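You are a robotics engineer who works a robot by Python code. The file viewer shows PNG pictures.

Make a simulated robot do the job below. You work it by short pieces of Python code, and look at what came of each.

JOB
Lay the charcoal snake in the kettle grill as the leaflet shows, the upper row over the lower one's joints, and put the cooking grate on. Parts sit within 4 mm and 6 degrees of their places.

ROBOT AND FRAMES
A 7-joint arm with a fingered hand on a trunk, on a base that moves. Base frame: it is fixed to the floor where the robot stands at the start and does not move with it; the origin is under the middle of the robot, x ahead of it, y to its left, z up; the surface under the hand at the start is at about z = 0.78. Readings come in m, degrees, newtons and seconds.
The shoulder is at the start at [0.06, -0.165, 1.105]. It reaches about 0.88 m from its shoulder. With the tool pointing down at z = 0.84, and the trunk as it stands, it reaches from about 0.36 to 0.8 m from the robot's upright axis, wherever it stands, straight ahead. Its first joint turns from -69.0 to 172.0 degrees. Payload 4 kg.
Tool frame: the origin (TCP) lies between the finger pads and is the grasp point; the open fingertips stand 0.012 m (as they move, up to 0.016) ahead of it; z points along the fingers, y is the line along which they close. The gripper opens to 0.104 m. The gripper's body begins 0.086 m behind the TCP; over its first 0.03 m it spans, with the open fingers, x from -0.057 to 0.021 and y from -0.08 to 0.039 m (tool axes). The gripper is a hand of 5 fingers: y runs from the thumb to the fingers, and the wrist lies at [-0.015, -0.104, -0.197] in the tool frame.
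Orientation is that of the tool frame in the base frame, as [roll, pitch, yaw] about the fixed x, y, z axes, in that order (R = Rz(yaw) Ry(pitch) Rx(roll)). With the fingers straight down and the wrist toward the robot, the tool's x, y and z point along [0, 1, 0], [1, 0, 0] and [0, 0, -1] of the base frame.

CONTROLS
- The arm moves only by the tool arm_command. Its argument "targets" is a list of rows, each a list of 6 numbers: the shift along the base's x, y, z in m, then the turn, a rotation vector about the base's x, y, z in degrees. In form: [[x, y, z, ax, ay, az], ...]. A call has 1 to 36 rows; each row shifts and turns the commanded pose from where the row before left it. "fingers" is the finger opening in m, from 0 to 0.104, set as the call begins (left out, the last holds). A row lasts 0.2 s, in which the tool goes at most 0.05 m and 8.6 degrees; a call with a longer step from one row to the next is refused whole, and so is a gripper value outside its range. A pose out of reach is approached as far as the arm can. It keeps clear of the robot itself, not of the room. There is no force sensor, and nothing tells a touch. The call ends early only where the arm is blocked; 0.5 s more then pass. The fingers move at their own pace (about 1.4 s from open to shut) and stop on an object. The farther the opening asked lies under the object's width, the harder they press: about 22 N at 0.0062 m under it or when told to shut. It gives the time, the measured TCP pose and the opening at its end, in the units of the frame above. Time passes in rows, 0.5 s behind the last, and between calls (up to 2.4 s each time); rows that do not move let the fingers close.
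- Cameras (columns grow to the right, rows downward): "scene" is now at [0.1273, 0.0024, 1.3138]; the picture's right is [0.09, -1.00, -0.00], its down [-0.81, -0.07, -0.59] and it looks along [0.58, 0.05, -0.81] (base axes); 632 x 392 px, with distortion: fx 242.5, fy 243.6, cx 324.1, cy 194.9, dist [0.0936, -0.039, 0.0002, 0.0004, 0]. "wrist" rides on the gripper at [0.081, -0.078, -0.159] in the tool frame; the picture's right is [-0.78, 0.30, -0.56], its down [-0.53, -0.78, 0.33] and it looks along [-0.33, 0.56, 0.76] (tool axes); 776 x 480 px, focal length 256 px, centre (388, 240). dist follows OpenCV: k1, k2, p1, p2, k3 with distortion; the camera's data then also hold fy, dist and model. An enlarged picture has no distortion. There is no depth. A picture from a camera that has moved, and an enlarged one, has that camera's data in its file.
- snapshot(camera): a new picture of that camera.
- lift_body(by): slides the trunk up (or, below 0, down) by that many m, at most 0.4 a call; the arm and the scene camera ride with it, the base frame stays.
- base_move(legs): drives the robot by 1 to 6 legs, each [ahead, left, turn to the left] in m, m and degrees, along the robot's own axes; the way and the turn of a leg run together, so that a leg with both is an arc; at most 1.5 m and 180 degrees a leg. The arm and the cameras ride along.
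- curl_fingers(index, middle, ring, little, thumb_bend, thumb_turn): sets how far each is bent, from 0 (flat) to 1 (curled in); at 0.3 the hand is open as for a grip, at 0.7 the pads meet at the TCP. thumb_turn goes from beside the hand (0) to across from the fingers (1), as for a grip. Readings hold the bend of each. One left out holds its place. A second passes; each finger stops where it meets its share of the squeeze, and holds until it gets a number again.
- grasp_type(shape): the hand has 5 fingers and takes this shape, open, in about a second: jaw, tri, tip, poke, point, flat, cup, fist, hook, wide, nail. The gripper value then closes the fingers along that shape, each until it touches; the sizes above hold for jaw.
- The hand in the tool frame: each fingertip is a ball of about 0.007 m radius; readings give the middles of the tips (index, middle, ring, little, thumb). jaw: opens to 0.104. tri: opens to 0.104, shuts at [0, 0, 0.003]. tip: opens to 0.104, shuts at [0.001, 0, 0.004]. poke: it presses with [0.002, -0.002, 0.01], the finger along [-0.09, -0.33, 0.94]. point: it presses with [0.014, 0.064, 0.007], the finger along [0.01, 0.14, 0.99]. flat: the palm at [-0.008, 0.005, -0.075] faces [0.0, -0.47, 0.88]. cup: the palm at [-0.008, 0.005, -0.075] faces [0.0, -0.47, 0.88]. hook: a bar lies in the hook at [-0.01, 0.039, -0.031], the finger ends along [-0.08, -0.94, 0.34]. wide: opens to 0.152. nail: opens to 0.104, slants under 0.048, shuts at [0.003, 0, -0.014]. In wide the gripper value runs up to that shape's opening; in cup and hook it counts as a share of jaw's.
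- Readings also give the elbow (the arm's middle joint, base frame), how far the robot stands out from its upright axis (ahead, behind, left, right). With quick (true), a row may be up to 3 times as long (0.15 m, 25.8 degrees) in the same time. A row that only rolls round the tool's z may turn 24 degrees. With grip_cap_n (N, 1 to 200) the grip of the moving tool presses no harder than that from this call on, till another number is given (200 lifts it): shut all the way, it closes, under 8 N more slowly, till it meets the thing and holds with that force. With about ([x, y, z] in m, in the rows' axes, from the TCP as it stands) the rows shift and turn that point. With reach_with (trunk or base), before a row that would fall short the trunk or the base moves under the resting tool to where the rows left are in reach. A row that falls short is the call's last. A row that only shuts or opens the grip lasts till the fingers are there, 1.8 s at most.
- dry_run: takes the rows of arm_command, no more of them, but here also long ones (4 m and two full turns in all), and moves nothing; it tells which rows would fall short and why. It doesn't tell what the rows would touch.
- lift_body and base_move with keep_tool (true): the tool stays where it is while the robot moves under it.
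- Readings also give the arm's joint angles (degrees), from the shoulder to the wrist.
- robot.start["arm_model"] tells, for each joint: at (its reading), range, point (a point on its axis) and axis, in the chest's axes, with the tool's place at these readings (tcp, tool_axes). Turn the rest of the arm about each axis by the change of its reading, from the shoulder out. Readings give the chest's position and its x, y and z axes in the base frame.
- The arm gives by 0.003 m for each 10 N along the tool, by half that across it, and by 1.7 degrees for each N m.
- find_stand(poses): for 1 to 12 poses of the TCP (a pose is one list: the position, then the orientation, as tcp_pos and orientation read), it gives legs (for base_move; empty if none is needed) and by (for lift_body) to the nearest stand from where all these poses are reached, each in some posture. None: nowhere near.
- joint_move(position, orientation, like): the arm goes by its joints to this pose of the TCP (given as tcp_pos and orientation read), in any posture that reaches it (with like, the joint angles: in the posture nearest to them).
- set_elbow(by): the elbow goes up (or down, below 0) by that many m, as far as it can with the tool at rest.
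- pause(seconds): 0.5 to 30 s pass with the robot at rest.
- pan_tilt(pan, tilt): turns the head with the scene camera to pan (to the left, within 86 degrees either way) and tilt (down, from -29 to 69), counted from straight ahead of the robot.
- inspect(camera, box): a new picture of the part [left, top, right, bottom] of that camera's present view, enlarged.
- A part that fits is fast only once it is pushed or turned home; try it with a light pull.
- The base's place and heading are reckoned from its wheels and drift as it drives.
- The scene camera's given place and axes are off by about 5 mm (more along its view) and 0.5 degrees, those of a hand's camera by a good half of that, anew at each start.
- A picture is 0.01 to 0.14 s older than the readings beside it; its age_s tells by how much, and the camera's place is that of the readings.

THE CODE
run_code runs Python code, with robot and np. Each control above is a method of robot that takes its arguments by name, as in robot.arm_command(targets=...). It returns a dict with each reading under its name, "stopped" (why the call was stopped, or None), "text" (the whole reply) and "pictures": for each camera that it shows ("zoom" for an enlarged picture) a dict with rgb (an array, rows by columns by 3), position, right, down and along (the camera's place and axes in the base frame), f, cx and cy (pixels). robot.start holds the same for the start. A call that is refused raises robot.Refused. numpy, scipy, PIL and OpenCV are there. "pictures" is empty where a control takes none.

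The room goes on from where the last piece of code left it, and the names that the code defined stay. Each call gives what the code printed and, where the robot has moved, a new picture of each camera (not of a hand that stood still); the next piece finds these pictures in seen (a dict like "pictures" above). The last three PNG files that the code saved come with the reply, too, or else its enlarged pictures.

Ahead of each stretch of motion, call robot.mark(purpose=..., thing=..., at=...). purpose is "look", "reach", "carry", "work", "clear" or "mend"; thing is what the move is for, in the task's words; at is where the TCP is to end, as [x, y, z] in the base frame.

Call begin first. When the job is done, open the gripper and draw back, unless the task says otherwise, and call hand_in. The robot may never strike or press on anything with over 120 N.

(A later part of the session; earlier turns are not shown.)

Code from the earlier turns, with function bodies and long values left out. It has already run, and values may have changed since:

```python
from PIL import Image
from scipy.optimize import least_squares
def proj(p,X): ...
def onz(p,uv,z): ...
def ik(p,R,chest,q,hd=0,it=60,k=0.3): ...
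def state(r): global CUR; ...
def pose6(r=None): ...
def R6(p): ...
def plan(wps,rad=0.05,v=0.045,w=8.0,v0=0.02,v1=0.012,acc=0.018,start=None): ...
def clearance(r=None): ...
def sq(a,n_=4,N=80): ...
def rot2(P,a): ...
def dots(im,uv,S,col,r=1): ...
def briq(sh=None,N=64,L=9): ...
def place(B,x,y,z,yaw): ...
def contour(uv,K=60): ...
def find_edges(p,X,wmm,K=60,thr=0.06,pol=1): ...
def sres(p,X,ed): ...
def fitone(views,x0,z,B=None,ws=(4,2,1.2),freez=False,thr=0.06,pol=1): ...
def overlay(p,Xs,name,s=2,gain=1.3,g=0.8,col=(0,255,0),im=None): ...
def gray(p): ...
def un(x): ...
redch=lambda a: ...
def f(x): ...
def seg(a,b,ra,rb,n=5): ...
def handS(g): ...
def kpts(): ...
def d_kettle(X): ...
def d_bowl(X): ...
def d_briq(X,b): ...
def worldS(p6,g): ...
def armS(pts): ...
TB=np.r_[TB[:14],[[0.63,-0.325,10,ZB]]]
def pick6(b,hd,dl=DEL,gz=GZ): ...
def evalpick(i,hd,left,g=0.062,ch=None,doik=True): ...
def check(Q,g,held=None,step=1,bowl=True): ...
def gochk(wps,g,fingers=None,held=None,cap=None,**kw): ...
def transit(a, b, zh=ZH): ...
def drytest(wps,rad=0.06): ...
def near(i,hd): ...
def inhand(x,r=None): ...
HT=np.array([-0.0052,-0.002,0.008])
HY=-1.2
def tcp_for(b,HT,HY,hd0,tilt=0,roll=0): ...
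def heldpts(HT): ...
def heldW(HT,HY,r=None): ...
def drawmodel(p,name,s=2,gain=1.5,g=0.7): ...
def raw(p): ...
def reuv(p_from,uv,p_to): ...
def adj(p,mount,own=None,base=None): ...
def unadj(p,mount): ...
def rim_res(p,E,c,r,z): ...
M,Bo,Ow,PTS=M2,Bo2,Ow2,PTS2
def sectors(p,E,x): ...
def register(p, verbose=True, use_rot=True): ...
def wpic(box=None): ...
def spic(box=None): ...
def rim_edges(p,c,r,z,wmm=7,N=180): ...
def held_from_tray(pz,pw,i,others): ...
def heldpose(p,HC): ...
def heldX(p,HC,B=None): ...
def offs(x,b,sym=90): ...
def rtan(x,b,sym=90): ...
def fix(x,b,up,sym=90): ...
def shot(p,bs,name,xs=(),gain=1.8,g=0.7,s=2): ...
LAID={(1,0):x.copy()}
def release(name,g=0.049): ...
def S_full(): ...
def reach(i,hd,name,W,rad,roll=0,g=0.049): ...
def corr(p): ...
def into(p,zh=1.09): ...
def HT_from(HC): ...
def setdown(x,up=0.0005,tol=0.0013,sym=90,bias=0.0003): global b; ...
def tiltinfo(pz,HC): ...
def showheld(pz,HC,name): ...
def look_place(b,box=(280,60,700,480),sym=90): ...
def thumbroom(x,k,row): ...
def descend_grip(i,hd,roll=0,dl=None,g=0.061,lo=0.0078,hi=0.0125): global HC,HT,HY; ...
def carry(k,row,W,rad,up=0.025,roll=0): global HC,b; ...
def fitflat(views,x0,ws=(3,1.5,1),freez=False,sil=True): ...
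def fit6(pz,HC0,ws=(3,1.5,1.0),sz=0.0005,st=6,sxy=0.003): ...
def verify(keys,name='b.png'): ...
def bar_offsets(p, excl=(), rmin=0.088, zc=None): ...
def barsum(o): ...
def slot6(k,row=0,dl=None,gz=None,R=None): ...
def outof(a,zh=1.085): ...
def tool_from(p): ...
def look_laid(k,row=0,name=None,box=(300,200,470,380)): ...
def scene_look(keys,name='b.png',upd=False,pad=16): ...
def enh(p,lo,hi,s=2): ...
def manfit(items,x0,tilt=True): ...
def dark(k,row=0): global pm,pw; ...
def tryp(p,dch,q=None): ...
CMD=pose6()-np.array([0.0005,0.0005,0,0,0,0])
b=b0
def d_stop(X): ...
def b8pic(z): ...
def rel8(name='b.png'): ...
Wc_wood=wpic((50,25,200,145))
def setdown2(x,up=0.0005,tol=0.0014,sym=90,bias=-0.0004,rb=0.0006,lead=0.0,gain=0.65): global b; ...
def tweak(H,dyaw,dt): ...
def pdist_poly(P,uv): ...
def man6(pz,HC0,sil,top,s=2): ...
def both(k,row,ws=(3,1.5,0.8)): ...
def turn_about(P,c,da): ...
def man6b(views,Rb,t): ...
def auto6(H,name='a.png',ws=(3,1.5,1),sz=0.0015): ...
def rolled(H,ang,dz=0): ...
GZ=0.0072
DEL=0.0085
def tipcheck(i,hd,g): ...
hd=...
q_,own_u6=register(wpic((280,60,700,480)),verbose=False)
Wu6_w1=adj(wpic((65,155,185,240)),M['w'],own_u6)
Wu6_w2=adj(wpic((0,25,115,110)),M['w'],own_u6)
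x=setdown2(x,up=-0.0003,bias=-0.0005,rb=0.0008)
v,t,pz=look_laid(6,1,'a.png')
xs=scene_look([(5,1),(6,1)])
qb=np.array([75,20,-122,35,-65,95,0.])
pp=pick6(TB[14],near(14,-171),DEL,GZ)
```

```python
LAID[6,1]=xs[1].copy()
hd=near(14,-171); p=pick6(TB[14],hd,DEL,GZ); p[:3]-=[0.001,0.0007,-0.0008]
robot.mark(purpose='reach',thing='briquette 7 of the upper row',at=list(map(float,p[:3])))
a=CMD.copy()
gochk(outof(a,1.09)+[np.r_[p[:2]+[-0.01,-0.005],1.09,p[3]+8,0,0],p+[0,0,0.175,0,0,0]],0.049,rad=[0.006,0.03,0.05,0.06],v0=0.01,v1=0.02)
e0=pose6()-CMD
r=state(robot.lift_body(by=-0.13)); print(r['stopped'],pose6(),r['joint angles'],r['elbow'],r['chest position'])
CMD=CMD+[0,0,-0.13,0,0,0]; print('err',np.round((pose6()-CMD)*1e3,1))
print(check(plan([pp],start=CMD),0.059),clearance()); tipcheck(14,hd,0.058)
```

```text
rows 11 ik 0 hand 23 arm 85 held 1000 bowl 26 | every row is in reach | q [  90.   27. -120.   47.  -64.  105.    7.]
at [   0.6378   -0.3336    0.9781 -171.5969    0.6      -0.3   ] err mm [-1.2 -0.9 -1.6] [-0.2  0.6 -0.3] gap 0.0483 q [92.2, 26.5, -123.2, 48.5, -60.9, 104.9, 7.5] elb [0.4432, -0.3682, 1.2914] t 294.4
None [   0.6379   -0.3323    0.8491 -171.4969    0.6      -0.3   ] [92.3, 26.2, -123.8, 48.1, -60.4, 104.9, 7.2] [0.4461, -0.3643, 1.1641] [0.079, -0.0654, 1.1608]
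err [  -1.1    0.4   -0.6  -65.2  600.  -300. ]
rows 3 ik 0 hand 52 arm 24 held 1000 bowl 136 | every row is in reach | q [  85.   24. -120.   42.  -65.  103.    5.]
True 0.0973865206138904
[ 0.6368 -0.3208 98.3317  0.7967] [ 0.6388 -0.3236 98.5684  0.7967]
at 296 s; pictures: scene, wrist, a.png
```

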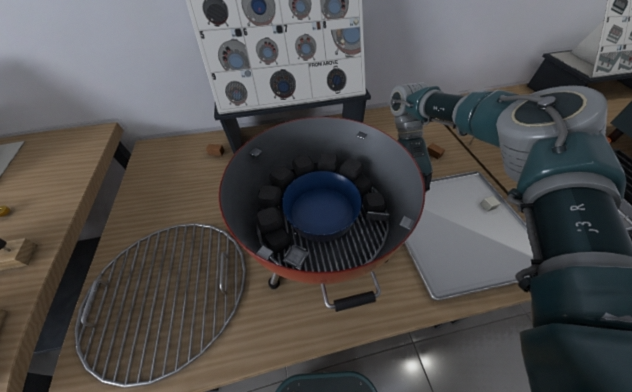

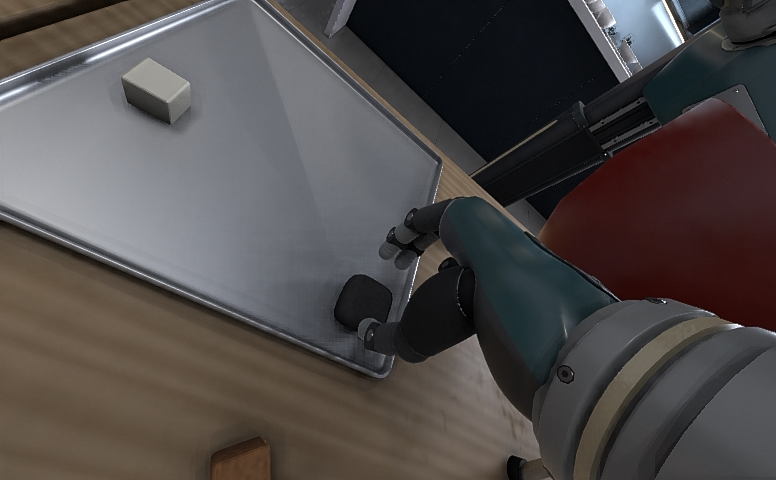

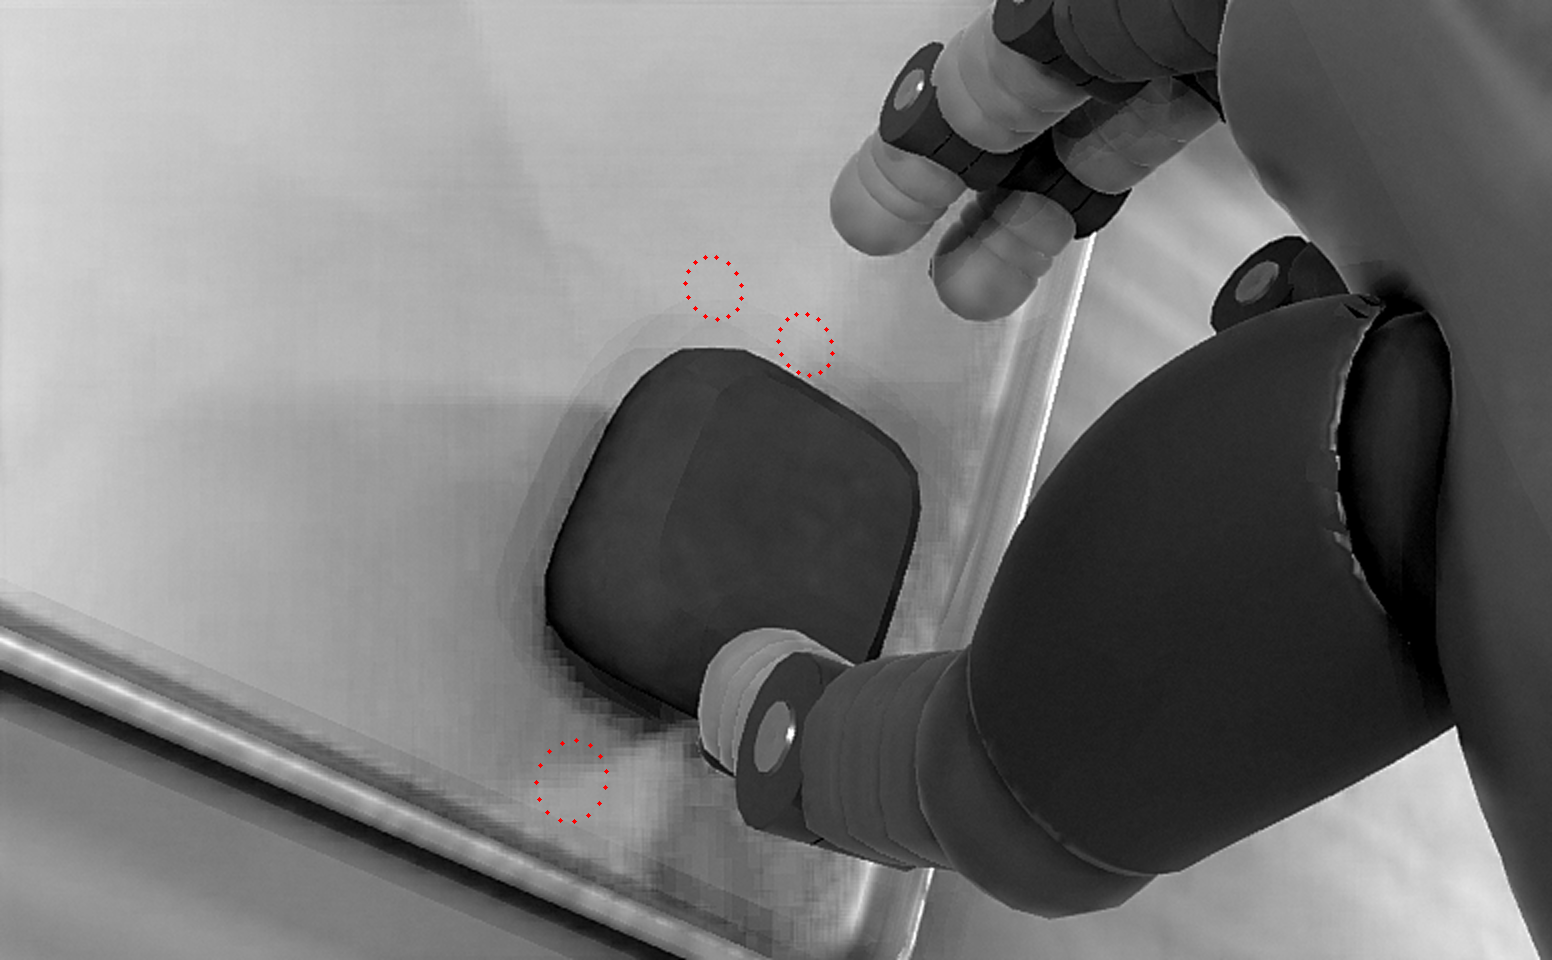

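```python
Slow_grate=spic((65,210,260,390)); Slow_wl=spic((195,135,240,168)); Slow_wr=spic((415,135,460,168)); Slow_reg=spic((210,105,435,290))
descend_grip(14,hd,g=0.058,lo=0.006,hi=0.0108)
b,_=slot6(7,1); robot.mark(purpose='carry',thing='briquette 7 of the upper row',at=list(map(float,tcp_for(b,HT,HY,b[2]-90)[:3])))
r=state(robot.lift_body(by=0.135)); CMD=CMD+[0,0,0.135,0,0,0]; print(r['stopped'],r['finger_gap'],r['chest position'],'err',np.round((pose6()-CMD)*1e3,1))
x=carry(7,1,lambda a,p:[np.r_[a[:2]+[-0.01,-0.005],1.09,a[3],0,0]]+into(p,1.10),[0.06,0.05,0.03],up=0.02)
```

```text
dz [] fit 50 55 [-2.3  3.   0.1 -0.8]
at [   0.6383   -0.3298    0.8021 -171.5979    0.6      -0.2   ] err mm [ 0.7 -0.3 -1.8] [-0.2  0.6 -0.2] gap 0.057 q [86.8, 23.9, -123.6, 43.5, -61.4, 101.7, 5.5] elb [0.4478, -0.3543, 1.1316] t 297.6
  dz [] fit 38 41 [-1.4  2.2 -0.5 -0.8]
 before closing: outward 8.1 ahead 1.0 below 6.9
gap 0.0445 [[0.0085, 0.0289, 0.0042], [-0.0089, 0.029, 0.0029], [-0.0001, -0.0297, 0.0027]]
fit6 shift [-0.6 -0.3  0.3] turn [ 0.6  1.1 -0.8] n 53 65
top leans: ahead -1.0 deg, outward 0.8 deg in hand [-7.9  1.6  6.6]
in hand [-7.9  1.6  6.6] -1.2
None 0.0443 [0.0804, -0.0666, 1.2952] err [  -0.2   -0.1   -2.8 -165.2  600.  -300. ]
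rows 12 ik 0 hand 26 arm 102 held 33 bowl 32 | every row is in reach | q [  94.   25. -118.   79.  -63.   98.   26.]
at [   0.5614   -0.199     0.9819 -158.9986    0.4      -0.2   ] err mm [-0.8 -0.6 -2.7] [-0.   0.4 -0.2] gap 0.0416 q [96.6, 23.8, -121.5, 78.7, -60.2, 96.6, 25.5] elb [0.4494, -0.3498, 1.3187] t 303.8
0.0416 [0.08, -0.0661, 1.2948]
fit6 shift [0.8 0.1 0.1] turn [-0.6 -0.4  1.5] n 40 77
top leans: ahead -0.7 deg, outward 0.1 deg in hand [-7.8  0.8  6.5]
held - place: radial 2.1, along snake -1.2, yaw 1.6, z 16.9 | reg [ 1.7 -1.1 -0.1]
thumb room 1.3 kettle 27.0 bowl 25.9
neighbour by hand camera: radial 0.2, along snake -1.3, yaw -1.5, z 0.0
at 304 s; pictures: scene, wrist, c.png, a.png, b.png
```

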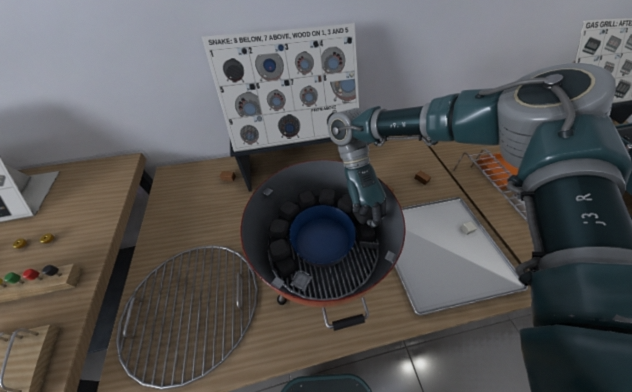

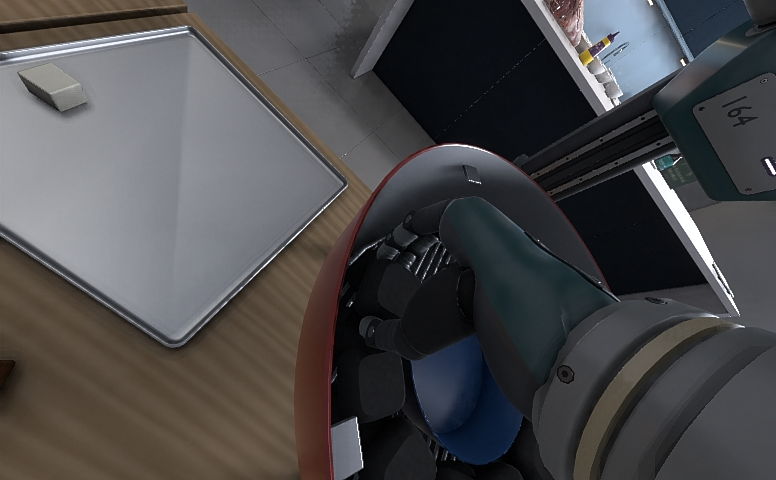

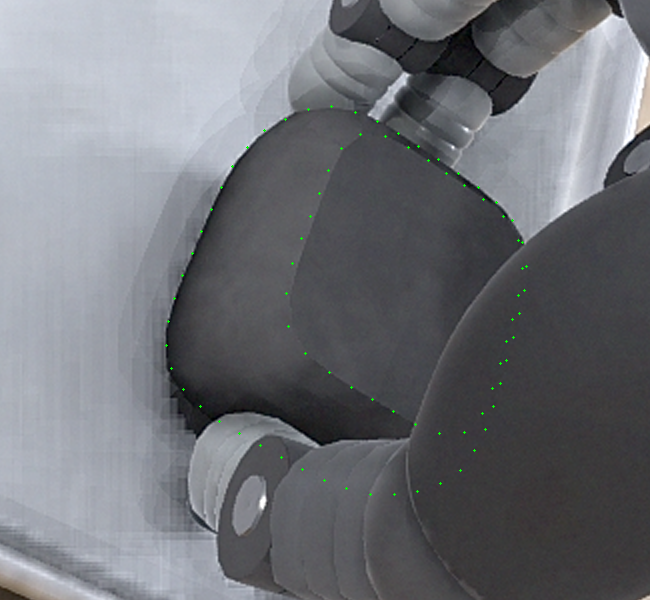

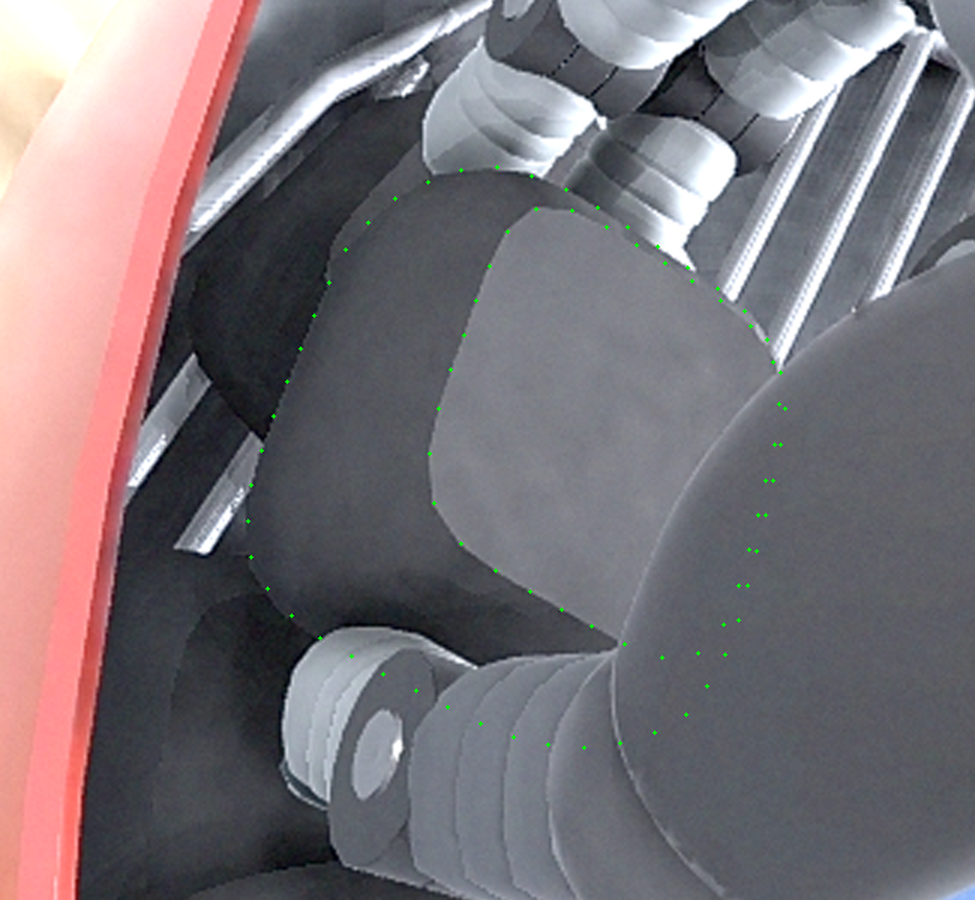

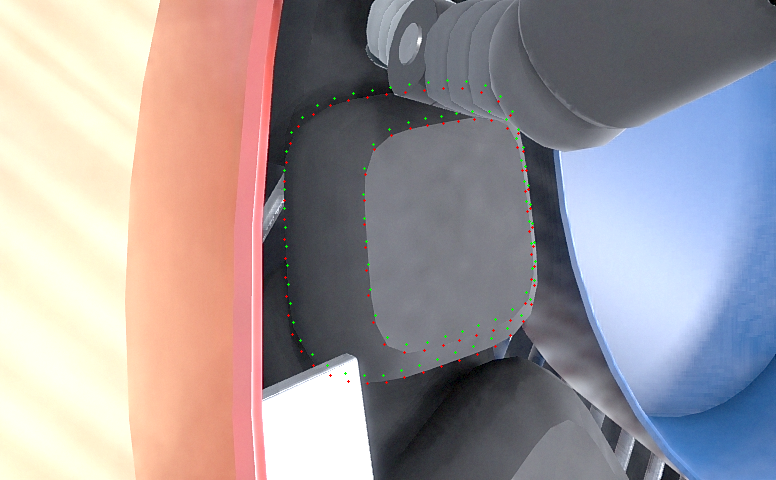

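```python
x=setdown2(x,up=-0.0005,bias=-0.0005,rb=0.0004)
LAID[7,1]=b.copy(); vs,vw=both(7,1,ws=(4,2,1))
```

```text
at [   0.5616   -0.1975    0.9672 -160.399     0.3      -0.2   ] err mm [0.2 0.  0. ] [ 0.2  0.3 -0.2] gap 0.042 q [94.8, 23.4, -121.7, 77.3, -60.4, 95.3, 26.1] elb [0.4523, -0.3499, 1.3106] t 304.8
held - place: radial 0.6, along snake -2.1, yaw 0.1, z 1.6 | reg [ 2.  -1.8 -0.2]
at [   0.5609   -0.1989    0.9641 -160.8965    0.5      -0.4   ] err mm [ 0.3 -1.2 -2.2] [-0.1  0.5 -0.4] gap 0.042 q [94.7, 23.6, -121.7, 77.4, -60.2, 95.2, 26.3] elb [0.4512, -0.3512, 1.3096] t 305.3
held - place: radial 1.1, along snake -1.4, yaw -0.4, z 0.8 | reg [ 1.4 -1.5 -0.3]
head  radial 1.8, along snake -0.4, yaw 1.6, z -0.0
wrist radial 1.2, along snake -0.9, yaw 0.3, z 0.0 | in tool [-7.7  1.5  7.6]
at 305 s; pictures: scene, wrist, a.png, b.png
```

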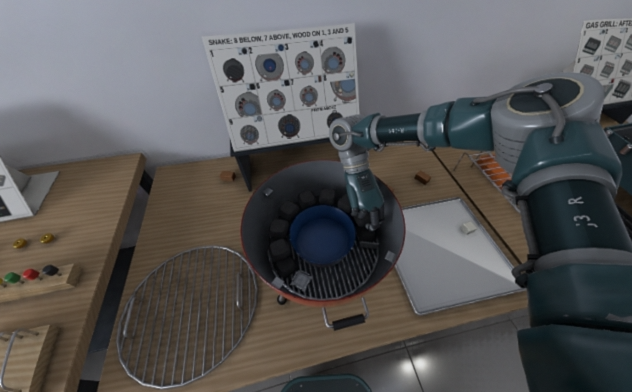

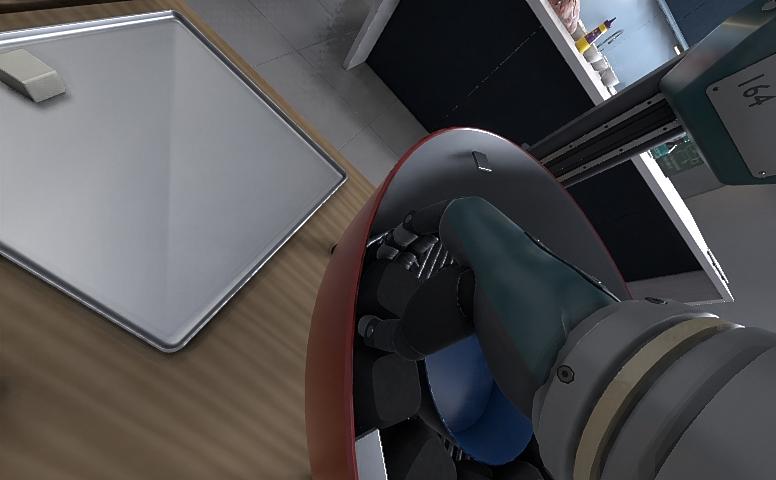

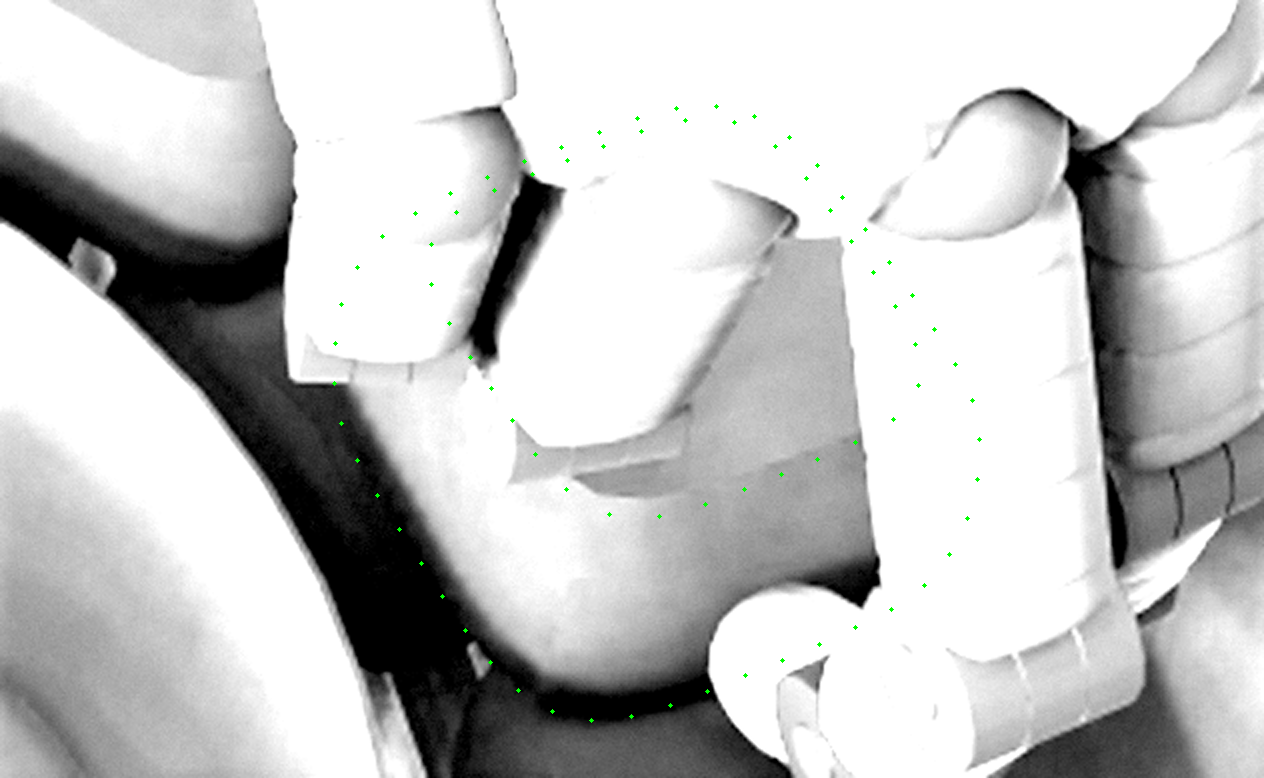

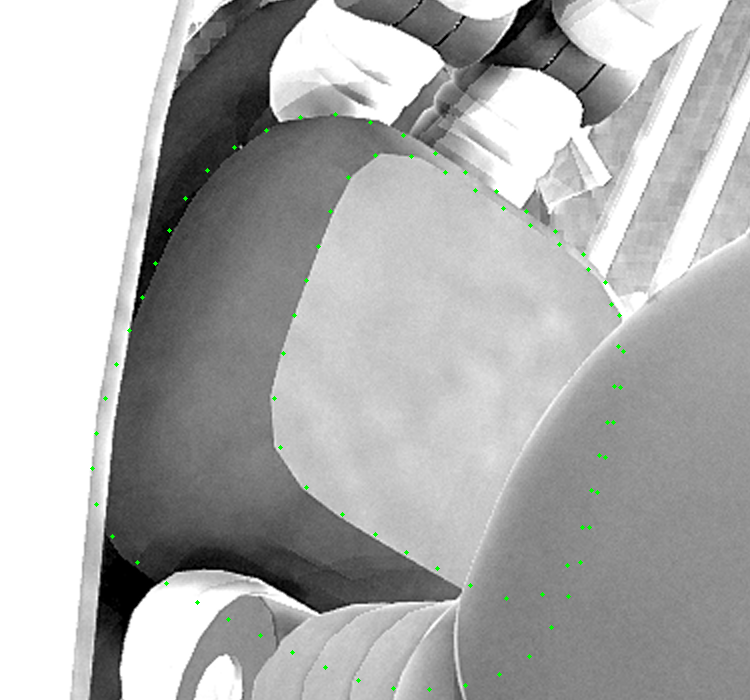

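```python
release('briquette 7 of the upper row',0.0485)
v,t,pz=look_laid(7,1); LAID[7,1]=v
def big(p,gain=1.6,g=0.8,s=2):
    im=(np.clip((p['rgb'].astype(float)/255*gain)**g,0,1)*255).astype(np.uint8); return Image.fromarray(im).resize((im.shape[1]*s,im.shape[0]*s),Image.BICUBIC)
big(Wu6_w1).save('a.png'); big(Wu6_w2).save('b.png'); big(Wc_wood).save('c.png')
```

```text
released 0.049 [[0.0091, 0.0318, 0.0039], [-0.0074, 0.0313, 0.0041], [0.0007, -0.0337, 0.0025]]
(7, 1) radial 2.0, along snake -1.8, yaw -0.3, z 0.0 | in tool [-6.9  0.6  7.9]
at 306 s; pictures: scene, wrist, a.png, b.png, c.png
```

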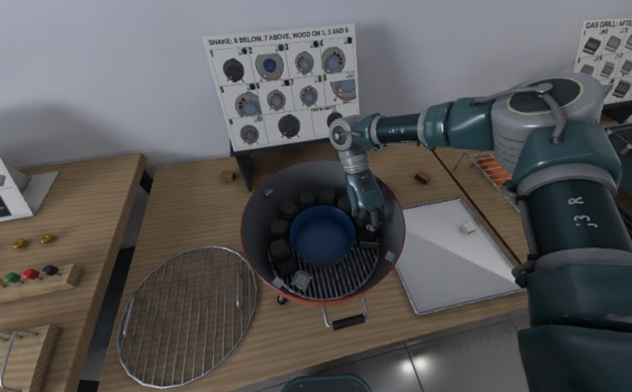

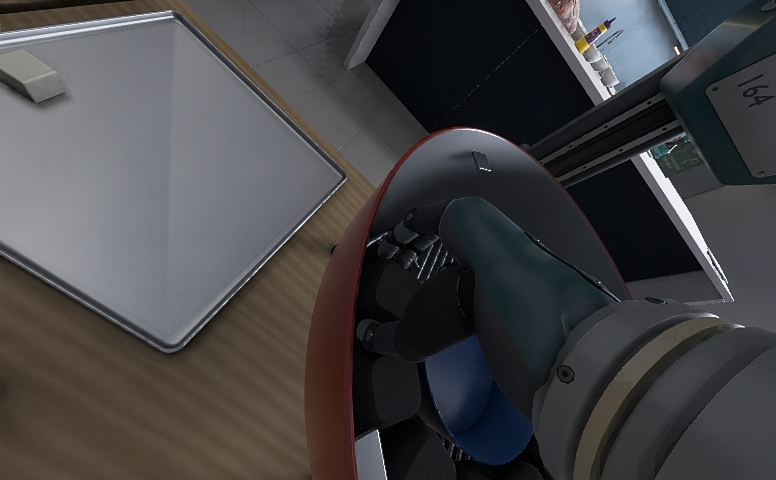

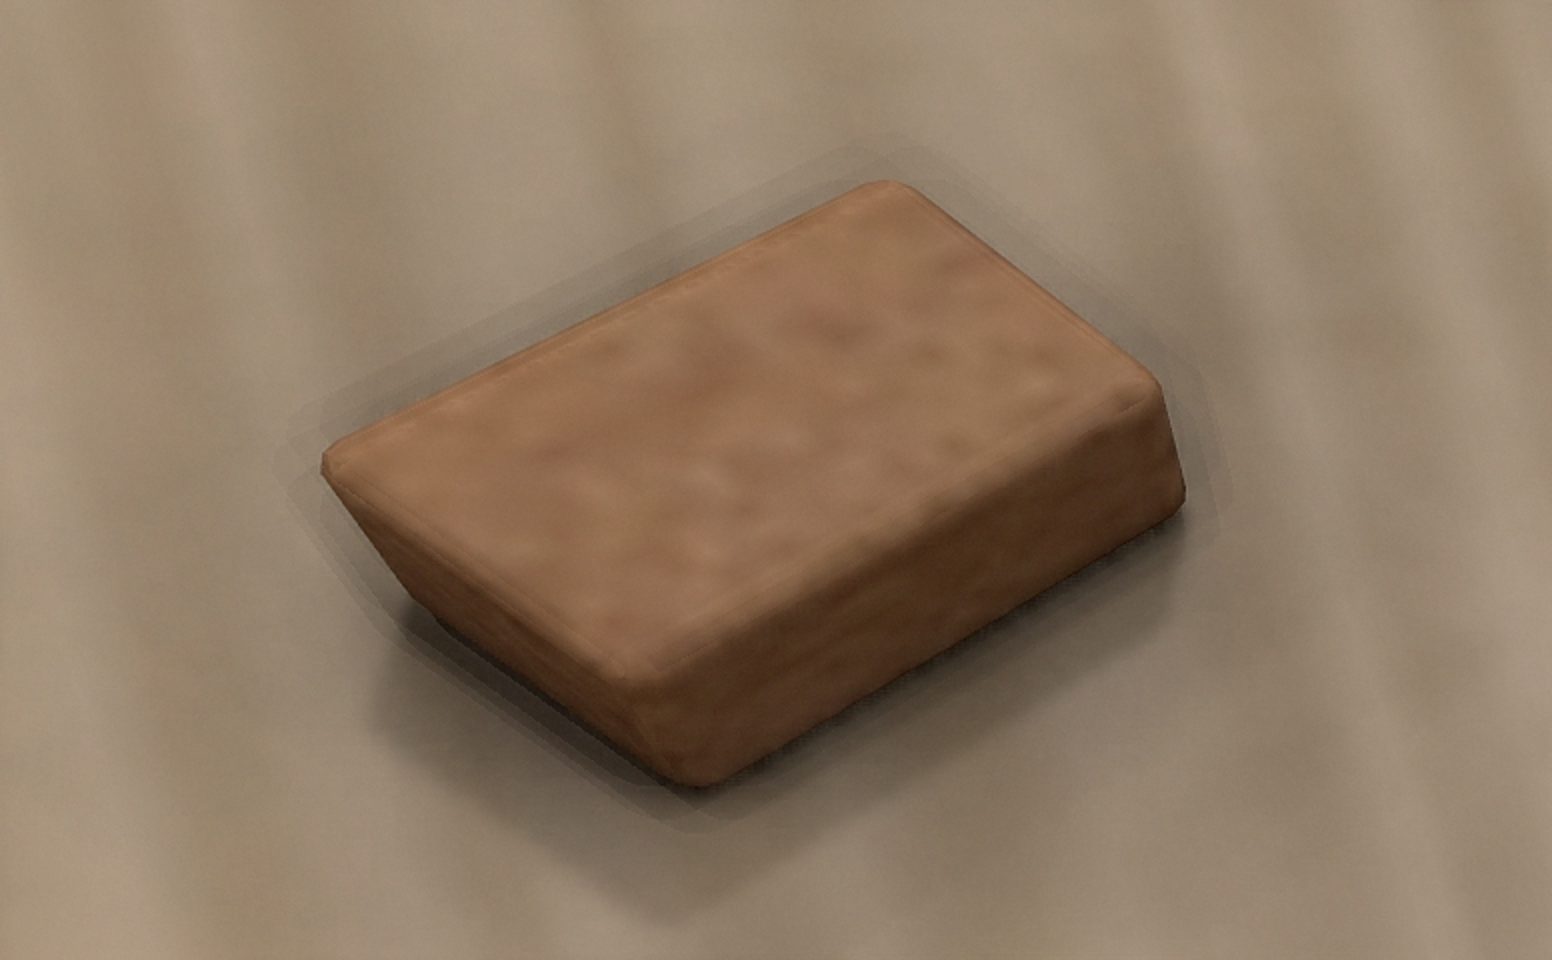

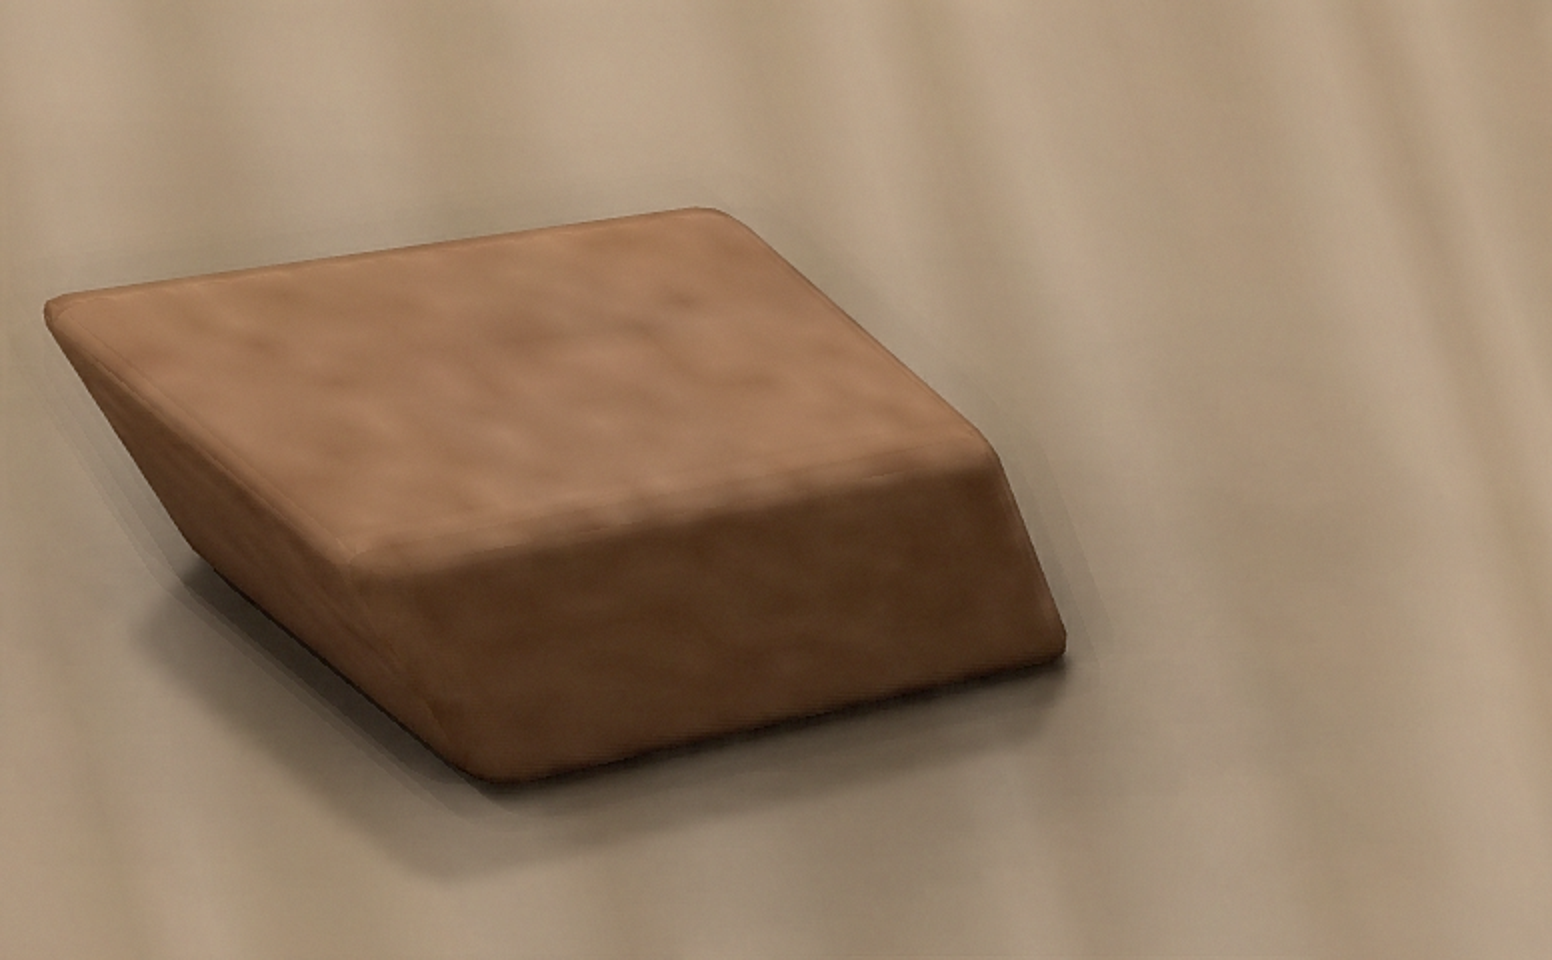

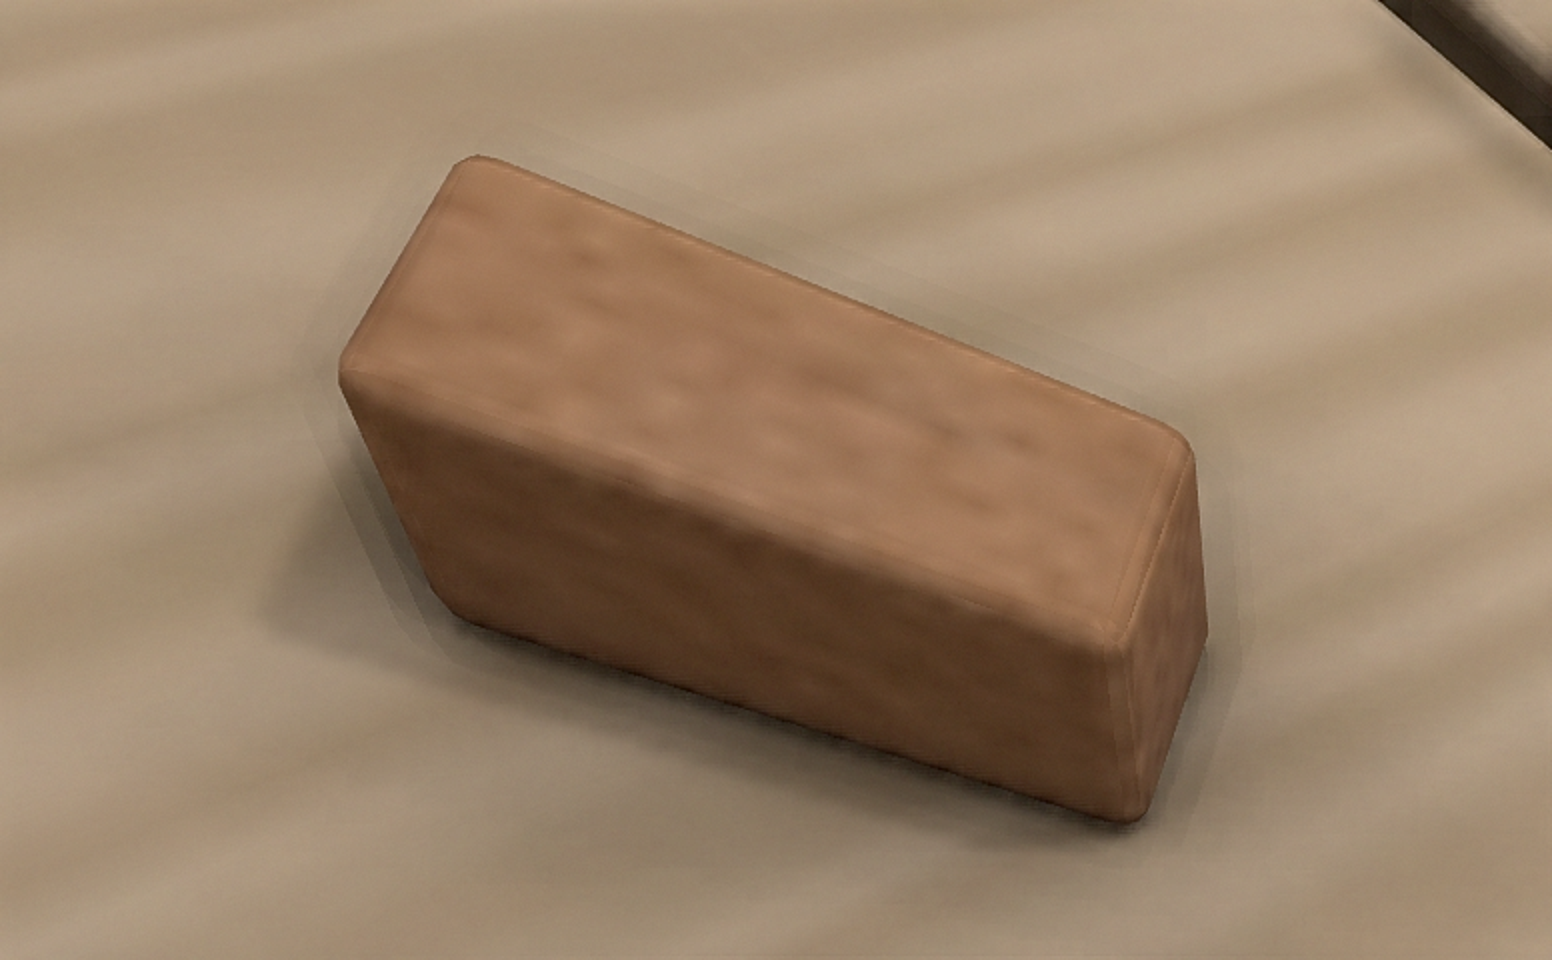

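```python
vs,vw=both(7,1,ws=(3,1.5,0.8))
v6,_,_=look_laid(6,1,box=(290,320,440,450)); xs=scene_look([(6,1),(7,1)],name='c.png')
```

```text
head  radial 1.3, along snake -0.3, yaw 3.2, z 0.0
wrist radial 2.1, along snake -1.8, yaw 0.9, z 0.0 | in tool [-6.9  0.6  7.9]
(6, 1) radial -0.2, along snake -2.2, yaw -2.7, z 0.0 | in tool [-26.5 -57.2   7.5]
(6, 1) radial -0.4, along snake -1.5, yaw -2.0, z 0.0
(7, 1) radial 2.3, along snake -0.5, yaw 3.2, z 0.0
at 306 s; pictures: a.png, b.png, c.png
```

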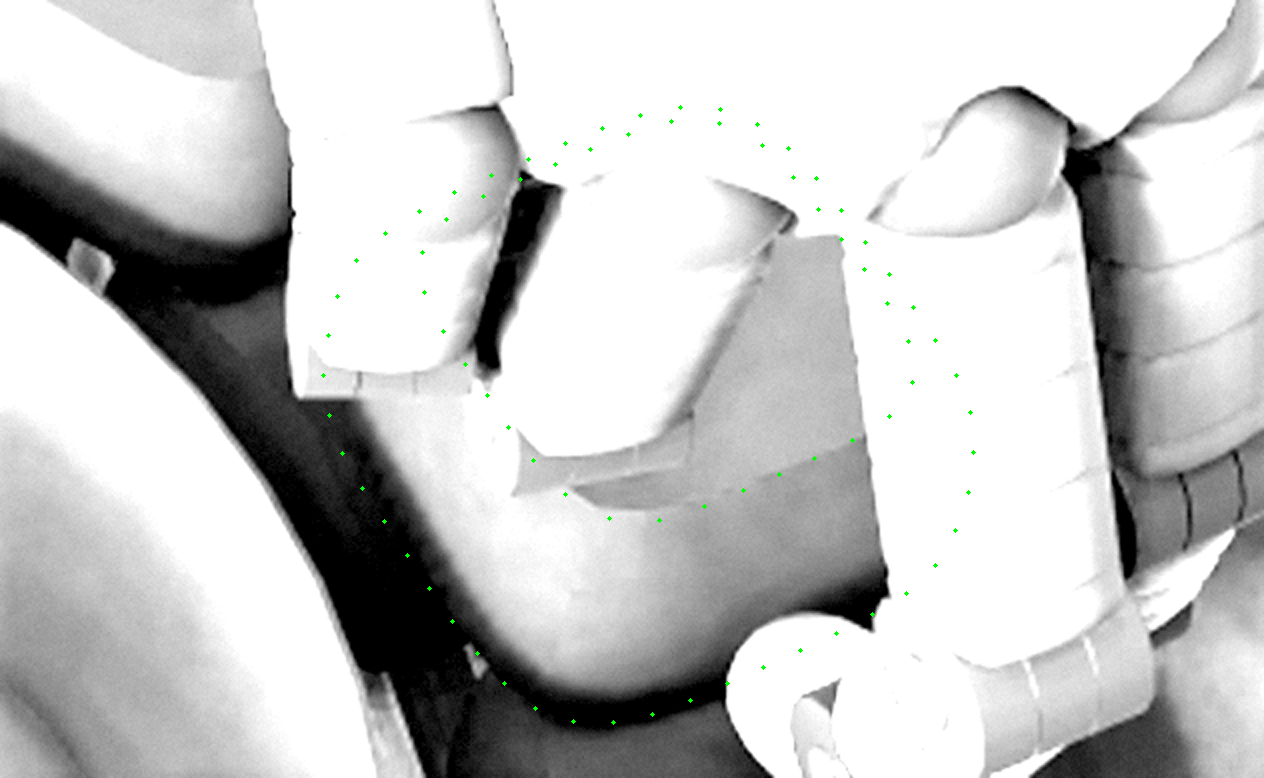

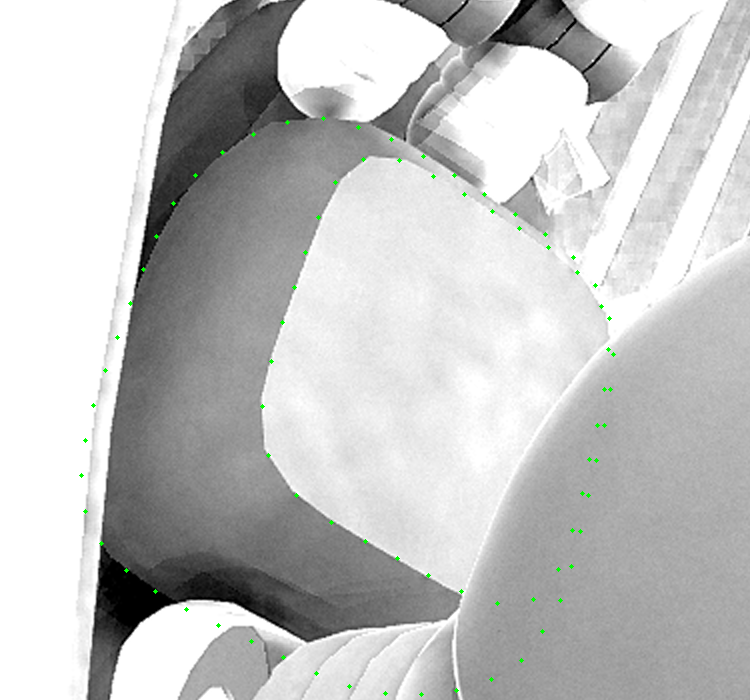

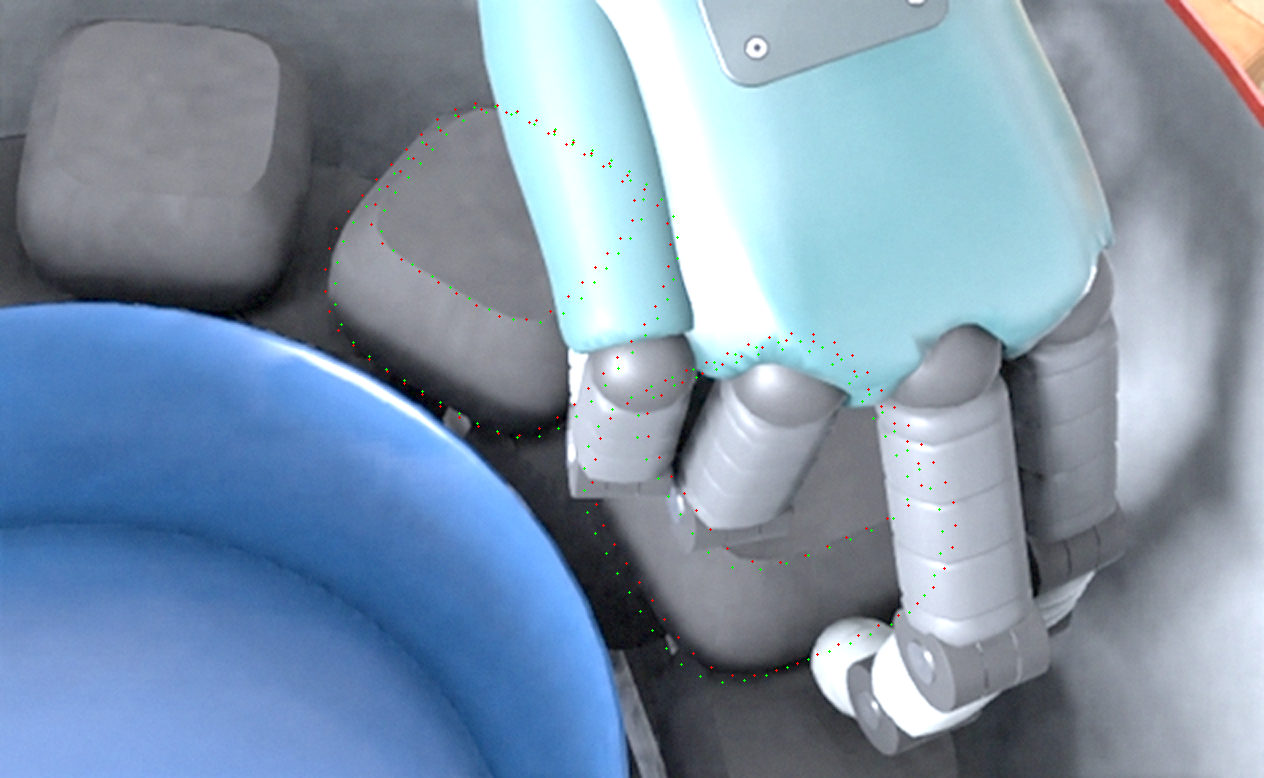

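```python
LAID[7,1]=0.5*(vs+vw)
def rbox(L,W,H,r=0.002,n=4):
    ds=[]
    for el in np.linspace(0,np.pi/2,n):
        for az in np.linspace(0,np.pi/2,n): ds.append([np.cos(el)*np.cos(az),np.cos(el)*np.sin(az),np.sin(el)])
    ds=np.array(ds); P=np.array([L/2-r,W/2-r,H/2-r])+r*ds
    return np.concatenate([P*[sx,sy,sz] for sx in(1,-1) for sy in (1,-1) for sz in (1,-1)])
S1=[(322,465),(330,445),(450,386),(600,314),(750,240),(870,183),(905,185),(1000,257),(1100,336),(1158,382),(1170,430),(1185,495),(1170,515),(1050,590),(900,677),(720,783),(690,784),(560,706),(440,622),(410,594),(365,530)]
S2=[(45,312),(60,295),(300,263),(500,235),(700,207),(735,218),(850,318),(985,437),(1030,540),(1066,640),(1055,660),(800,718),(510,782),(480,778),(330,662),(200,555),(120,430)]
S3=[(340,375),(400,265),(455,167),(480,155),(700,238),(950,337),(1170,425),(1195,455),(1201,550),(1207,635),(1175,735),(1145,812),(1125,823),(900,755),(650,677),(470,622),(445,603),(390,490)]
print(onz(Wu6_w1,(375,210),0.80),onz(Wu6_w2,(260,190),0.80),onz(Wc_wood,(385,195),0.80))
def yaw0(p,u1,u2):
    A=onz(p,u1,0.80)[0]; B=onz(p,u2,0.80)[0]; return np.degrees(np.arctan2(*(B-A)[1::-1])),np.linalg.norm(B-A)
y1=yaw0(Wu6_w1,(165,222),(435,91)); y2=yaw0(Wu6_w2,(30,147),(350,103)); print(y1,y2)
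def f(x):
    Bx=rbox(*x[:3],x[3]); e=[]
    for p,S,o,d in ((Wu6_w1,S1,x[5:8],np.zeros(3)),(Wu6_w2,S2,x[8:11],np.zeros(3)),(Wc_wood,S3,x[8:11],x[11:14])):
        e.append(pdist_poly(np.array(S)/2,proj(p,place(Bx,o[0],o[1],x[4]+x[2]/2,o[2])+d)))
    return np.r_[np.concatenate(e),x[11:14]/0.002,(x[4]-0.779)/0.002]
s_=least_squares(f,np.r_[0.05,0.028,0.024,0.002,0.779,*onz(Wu6_w1,(375,210),0.80)[0,:2],y1[0],*onz(Wu6_w2,(260,190),0.80)[0,:2],y2[0],0,0,0],x_scale=[.001]*7+[1,.001,.001,1]+[.001]*3); print(np.round(s_.x,4)); print(np.round(s_.fun,1))
```

```text
[[ 0.7824 -0.3333  0.8   ]] [[ 0.835  -0.4889  0.8   ]] [[ 0.8376 -0.4874  0.8   ]]
(np.float64(-139.84438196673597), np.float64(0.045583027467907954)) (np.float64(-141.67010657030733), np.float64(0.045690729578175715))
[   0.0496    0.0297    0.0278    0.0027    0.7781    0.7807   -0.331  -139.8157    0.8321   -0.4852 -141.7766   -0.0007   -0.0012   -0.0001]
[-0.2  0.6  0.1 -0.3  0.3  0.2  0.2 -0.1 -0.7  0.7  0.   0.4 -0.9  0.9  0.2  0.4 -1.3  1.1  1.7 -0.3 -1.2  0.4  0.2 -0.6 -0.2  0.3 -0.  -0.5  0.2 -0.1 -0.3
  0.3  0.1 -0.4 -0.5  0.4  0.6 -1.3  0.7 -1.3  0.4  0.3 -0.1  0.   0.1  0.2 -0.5 -0.1  0.9 -0.5 -0.2 -0.4 -0.4  0.5  0.3 -0.1 -0.3 -0.6 -0.  -0.5]
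at 306 s; pictures: none, as the robot has not moved
```

```python
WD=np.array([0.050,0.030,0.028]); WB=rbox(*WD,0.0028); ZT=0.778
WOOD={'R1':np.array([0.7807,-0.331,40.2,ZT+0.014]),'R2':np.array([0.8321,-0.4852,38.2,ZT+0.014])}
a=CMD.copy(); ch0=np.array(CUR['chest position'])
def simpath(wps,rad,dch=np.zeros(3),start=None,q=None,g=0.06,bh=-0.5):
    Q=plan(wps,start=CMD if start is None else start,rad=rad); q=np.array(CUR['joint angles']) if q is None else q; out=[]
    for p in Q:
        q,e,pts=ik(p[:3],R6(p),ch0+dch,q,hd=bh,it=14,k=0.05); X,r_=worldS(p,g); Xa,ra=armS(pts); out.append([e,(d_kettle(X)-r_).min(),(d_kettle(Xa)-ra).min()])
    out=np.array(out); return 'ik %.0f hand %.0f arm %.0f'%tuple(1e3*np.r_[out[:,0].max(),out[:,1:].min(0)]),np.round(q)
for n in ('R1','R2'):
    w=WOOD[n]
    for h in (w[2],w[2]-90):
        p_=np.r_[w[:2],w[3]+0.007,h,0,0]
        W=outof(a,1.09)+[np.r_[0.68,-0.33,1.09,0.5*(h-160),0,0],np.r_[p_[:2]-[0.02,0],1.0,h,0,0],p_]; rad=[0.006,0.03,0.05,0.08,0.06]
        print(n,round(h),drytest(W,rad))
        for dz in (0,-0.07,-0.14): print('    ',dz,*simpath(W,rad,np.array([0,0,dz])))
```

```text
R1 40 would fall short: row 27, 28, 29, 30, 31, 32, 33, 34 (row 27: joint 7 at its end (1 is at the shoulder); short by 0.016 m and 8.0 degrees; the last pose is in reach with the trunk moved by -0.05 m; with reach_with the robot looks for a place from which the row
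     0 ik 492 hand 26 arm 58 [  58.   21.  -49.   15.  -86.   49. -172.]
     -0.07 ik 463 hand 26 arm 46 [  66.   21.  -51.   10.  -86.   55. -172.]
     -0.14 ik 341 hand 26 arm 81 [  66.   32.  -58.   37.  -89.   58. -172.]
R1 -50 every row is in reach
     0 ik 0 hand 6 arm -10 [  69.   18. -115.   36. -122.   50.  -85.]
     -0.07 ik 1 hand 6 arm -1 [  79.   26. -116.   52. -122.   57.  -82.]
     -0.14 ik 13 hand 6 arm 3 [  88.   30. -117.   61. -119.   63.  -82.]
R2 38 would fall short: row 24, 25, 26, 27, 28, 29, 30, 31, 32 (row 24: joint 7 at its end (1 is at the shoulder); short by 0.01 m and 4.0 degrees; no clear posture reaches the last pose from here; it does with the base 0.071 m ahead and -0.071 to the left and the t
     0 ik 623 hand 26 arm 84 [  62.   25.  -47.    7.  -80.   57. -172.]
     -0.07 ik 582 hand 26 arm 80 [  69.   26.  -51.    6.  -81.   61. -172.]
     -0.14 ik 534 hand 26 arm 64 [  75.   28.  -54.    5.  -82.   64. -172.]
R2 -52 would fall short: row 19, 20, 21, 22, 23 (row 19: the arm is stretched; short by 0.013 m and 0.0 degrees; the last pose is in reach with the trunk moved by -0.2 m; with reach_with the robot looks for a place from which the rows are in reach)
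     0 ik 92 hand 26 arm 39 [  61.   17. -120.    2.  -84.   37. -122.]
     -0.07 ik 39 hand 26 arm 22 [  69.   17. -115.    3.  -91.   42. -125.]
     -0.14 ik 13 hand 26 arm -4 [  76.   17. -106.    2.  -99.   48. -130.]
at 306 s; pictures: scene, wrist
```

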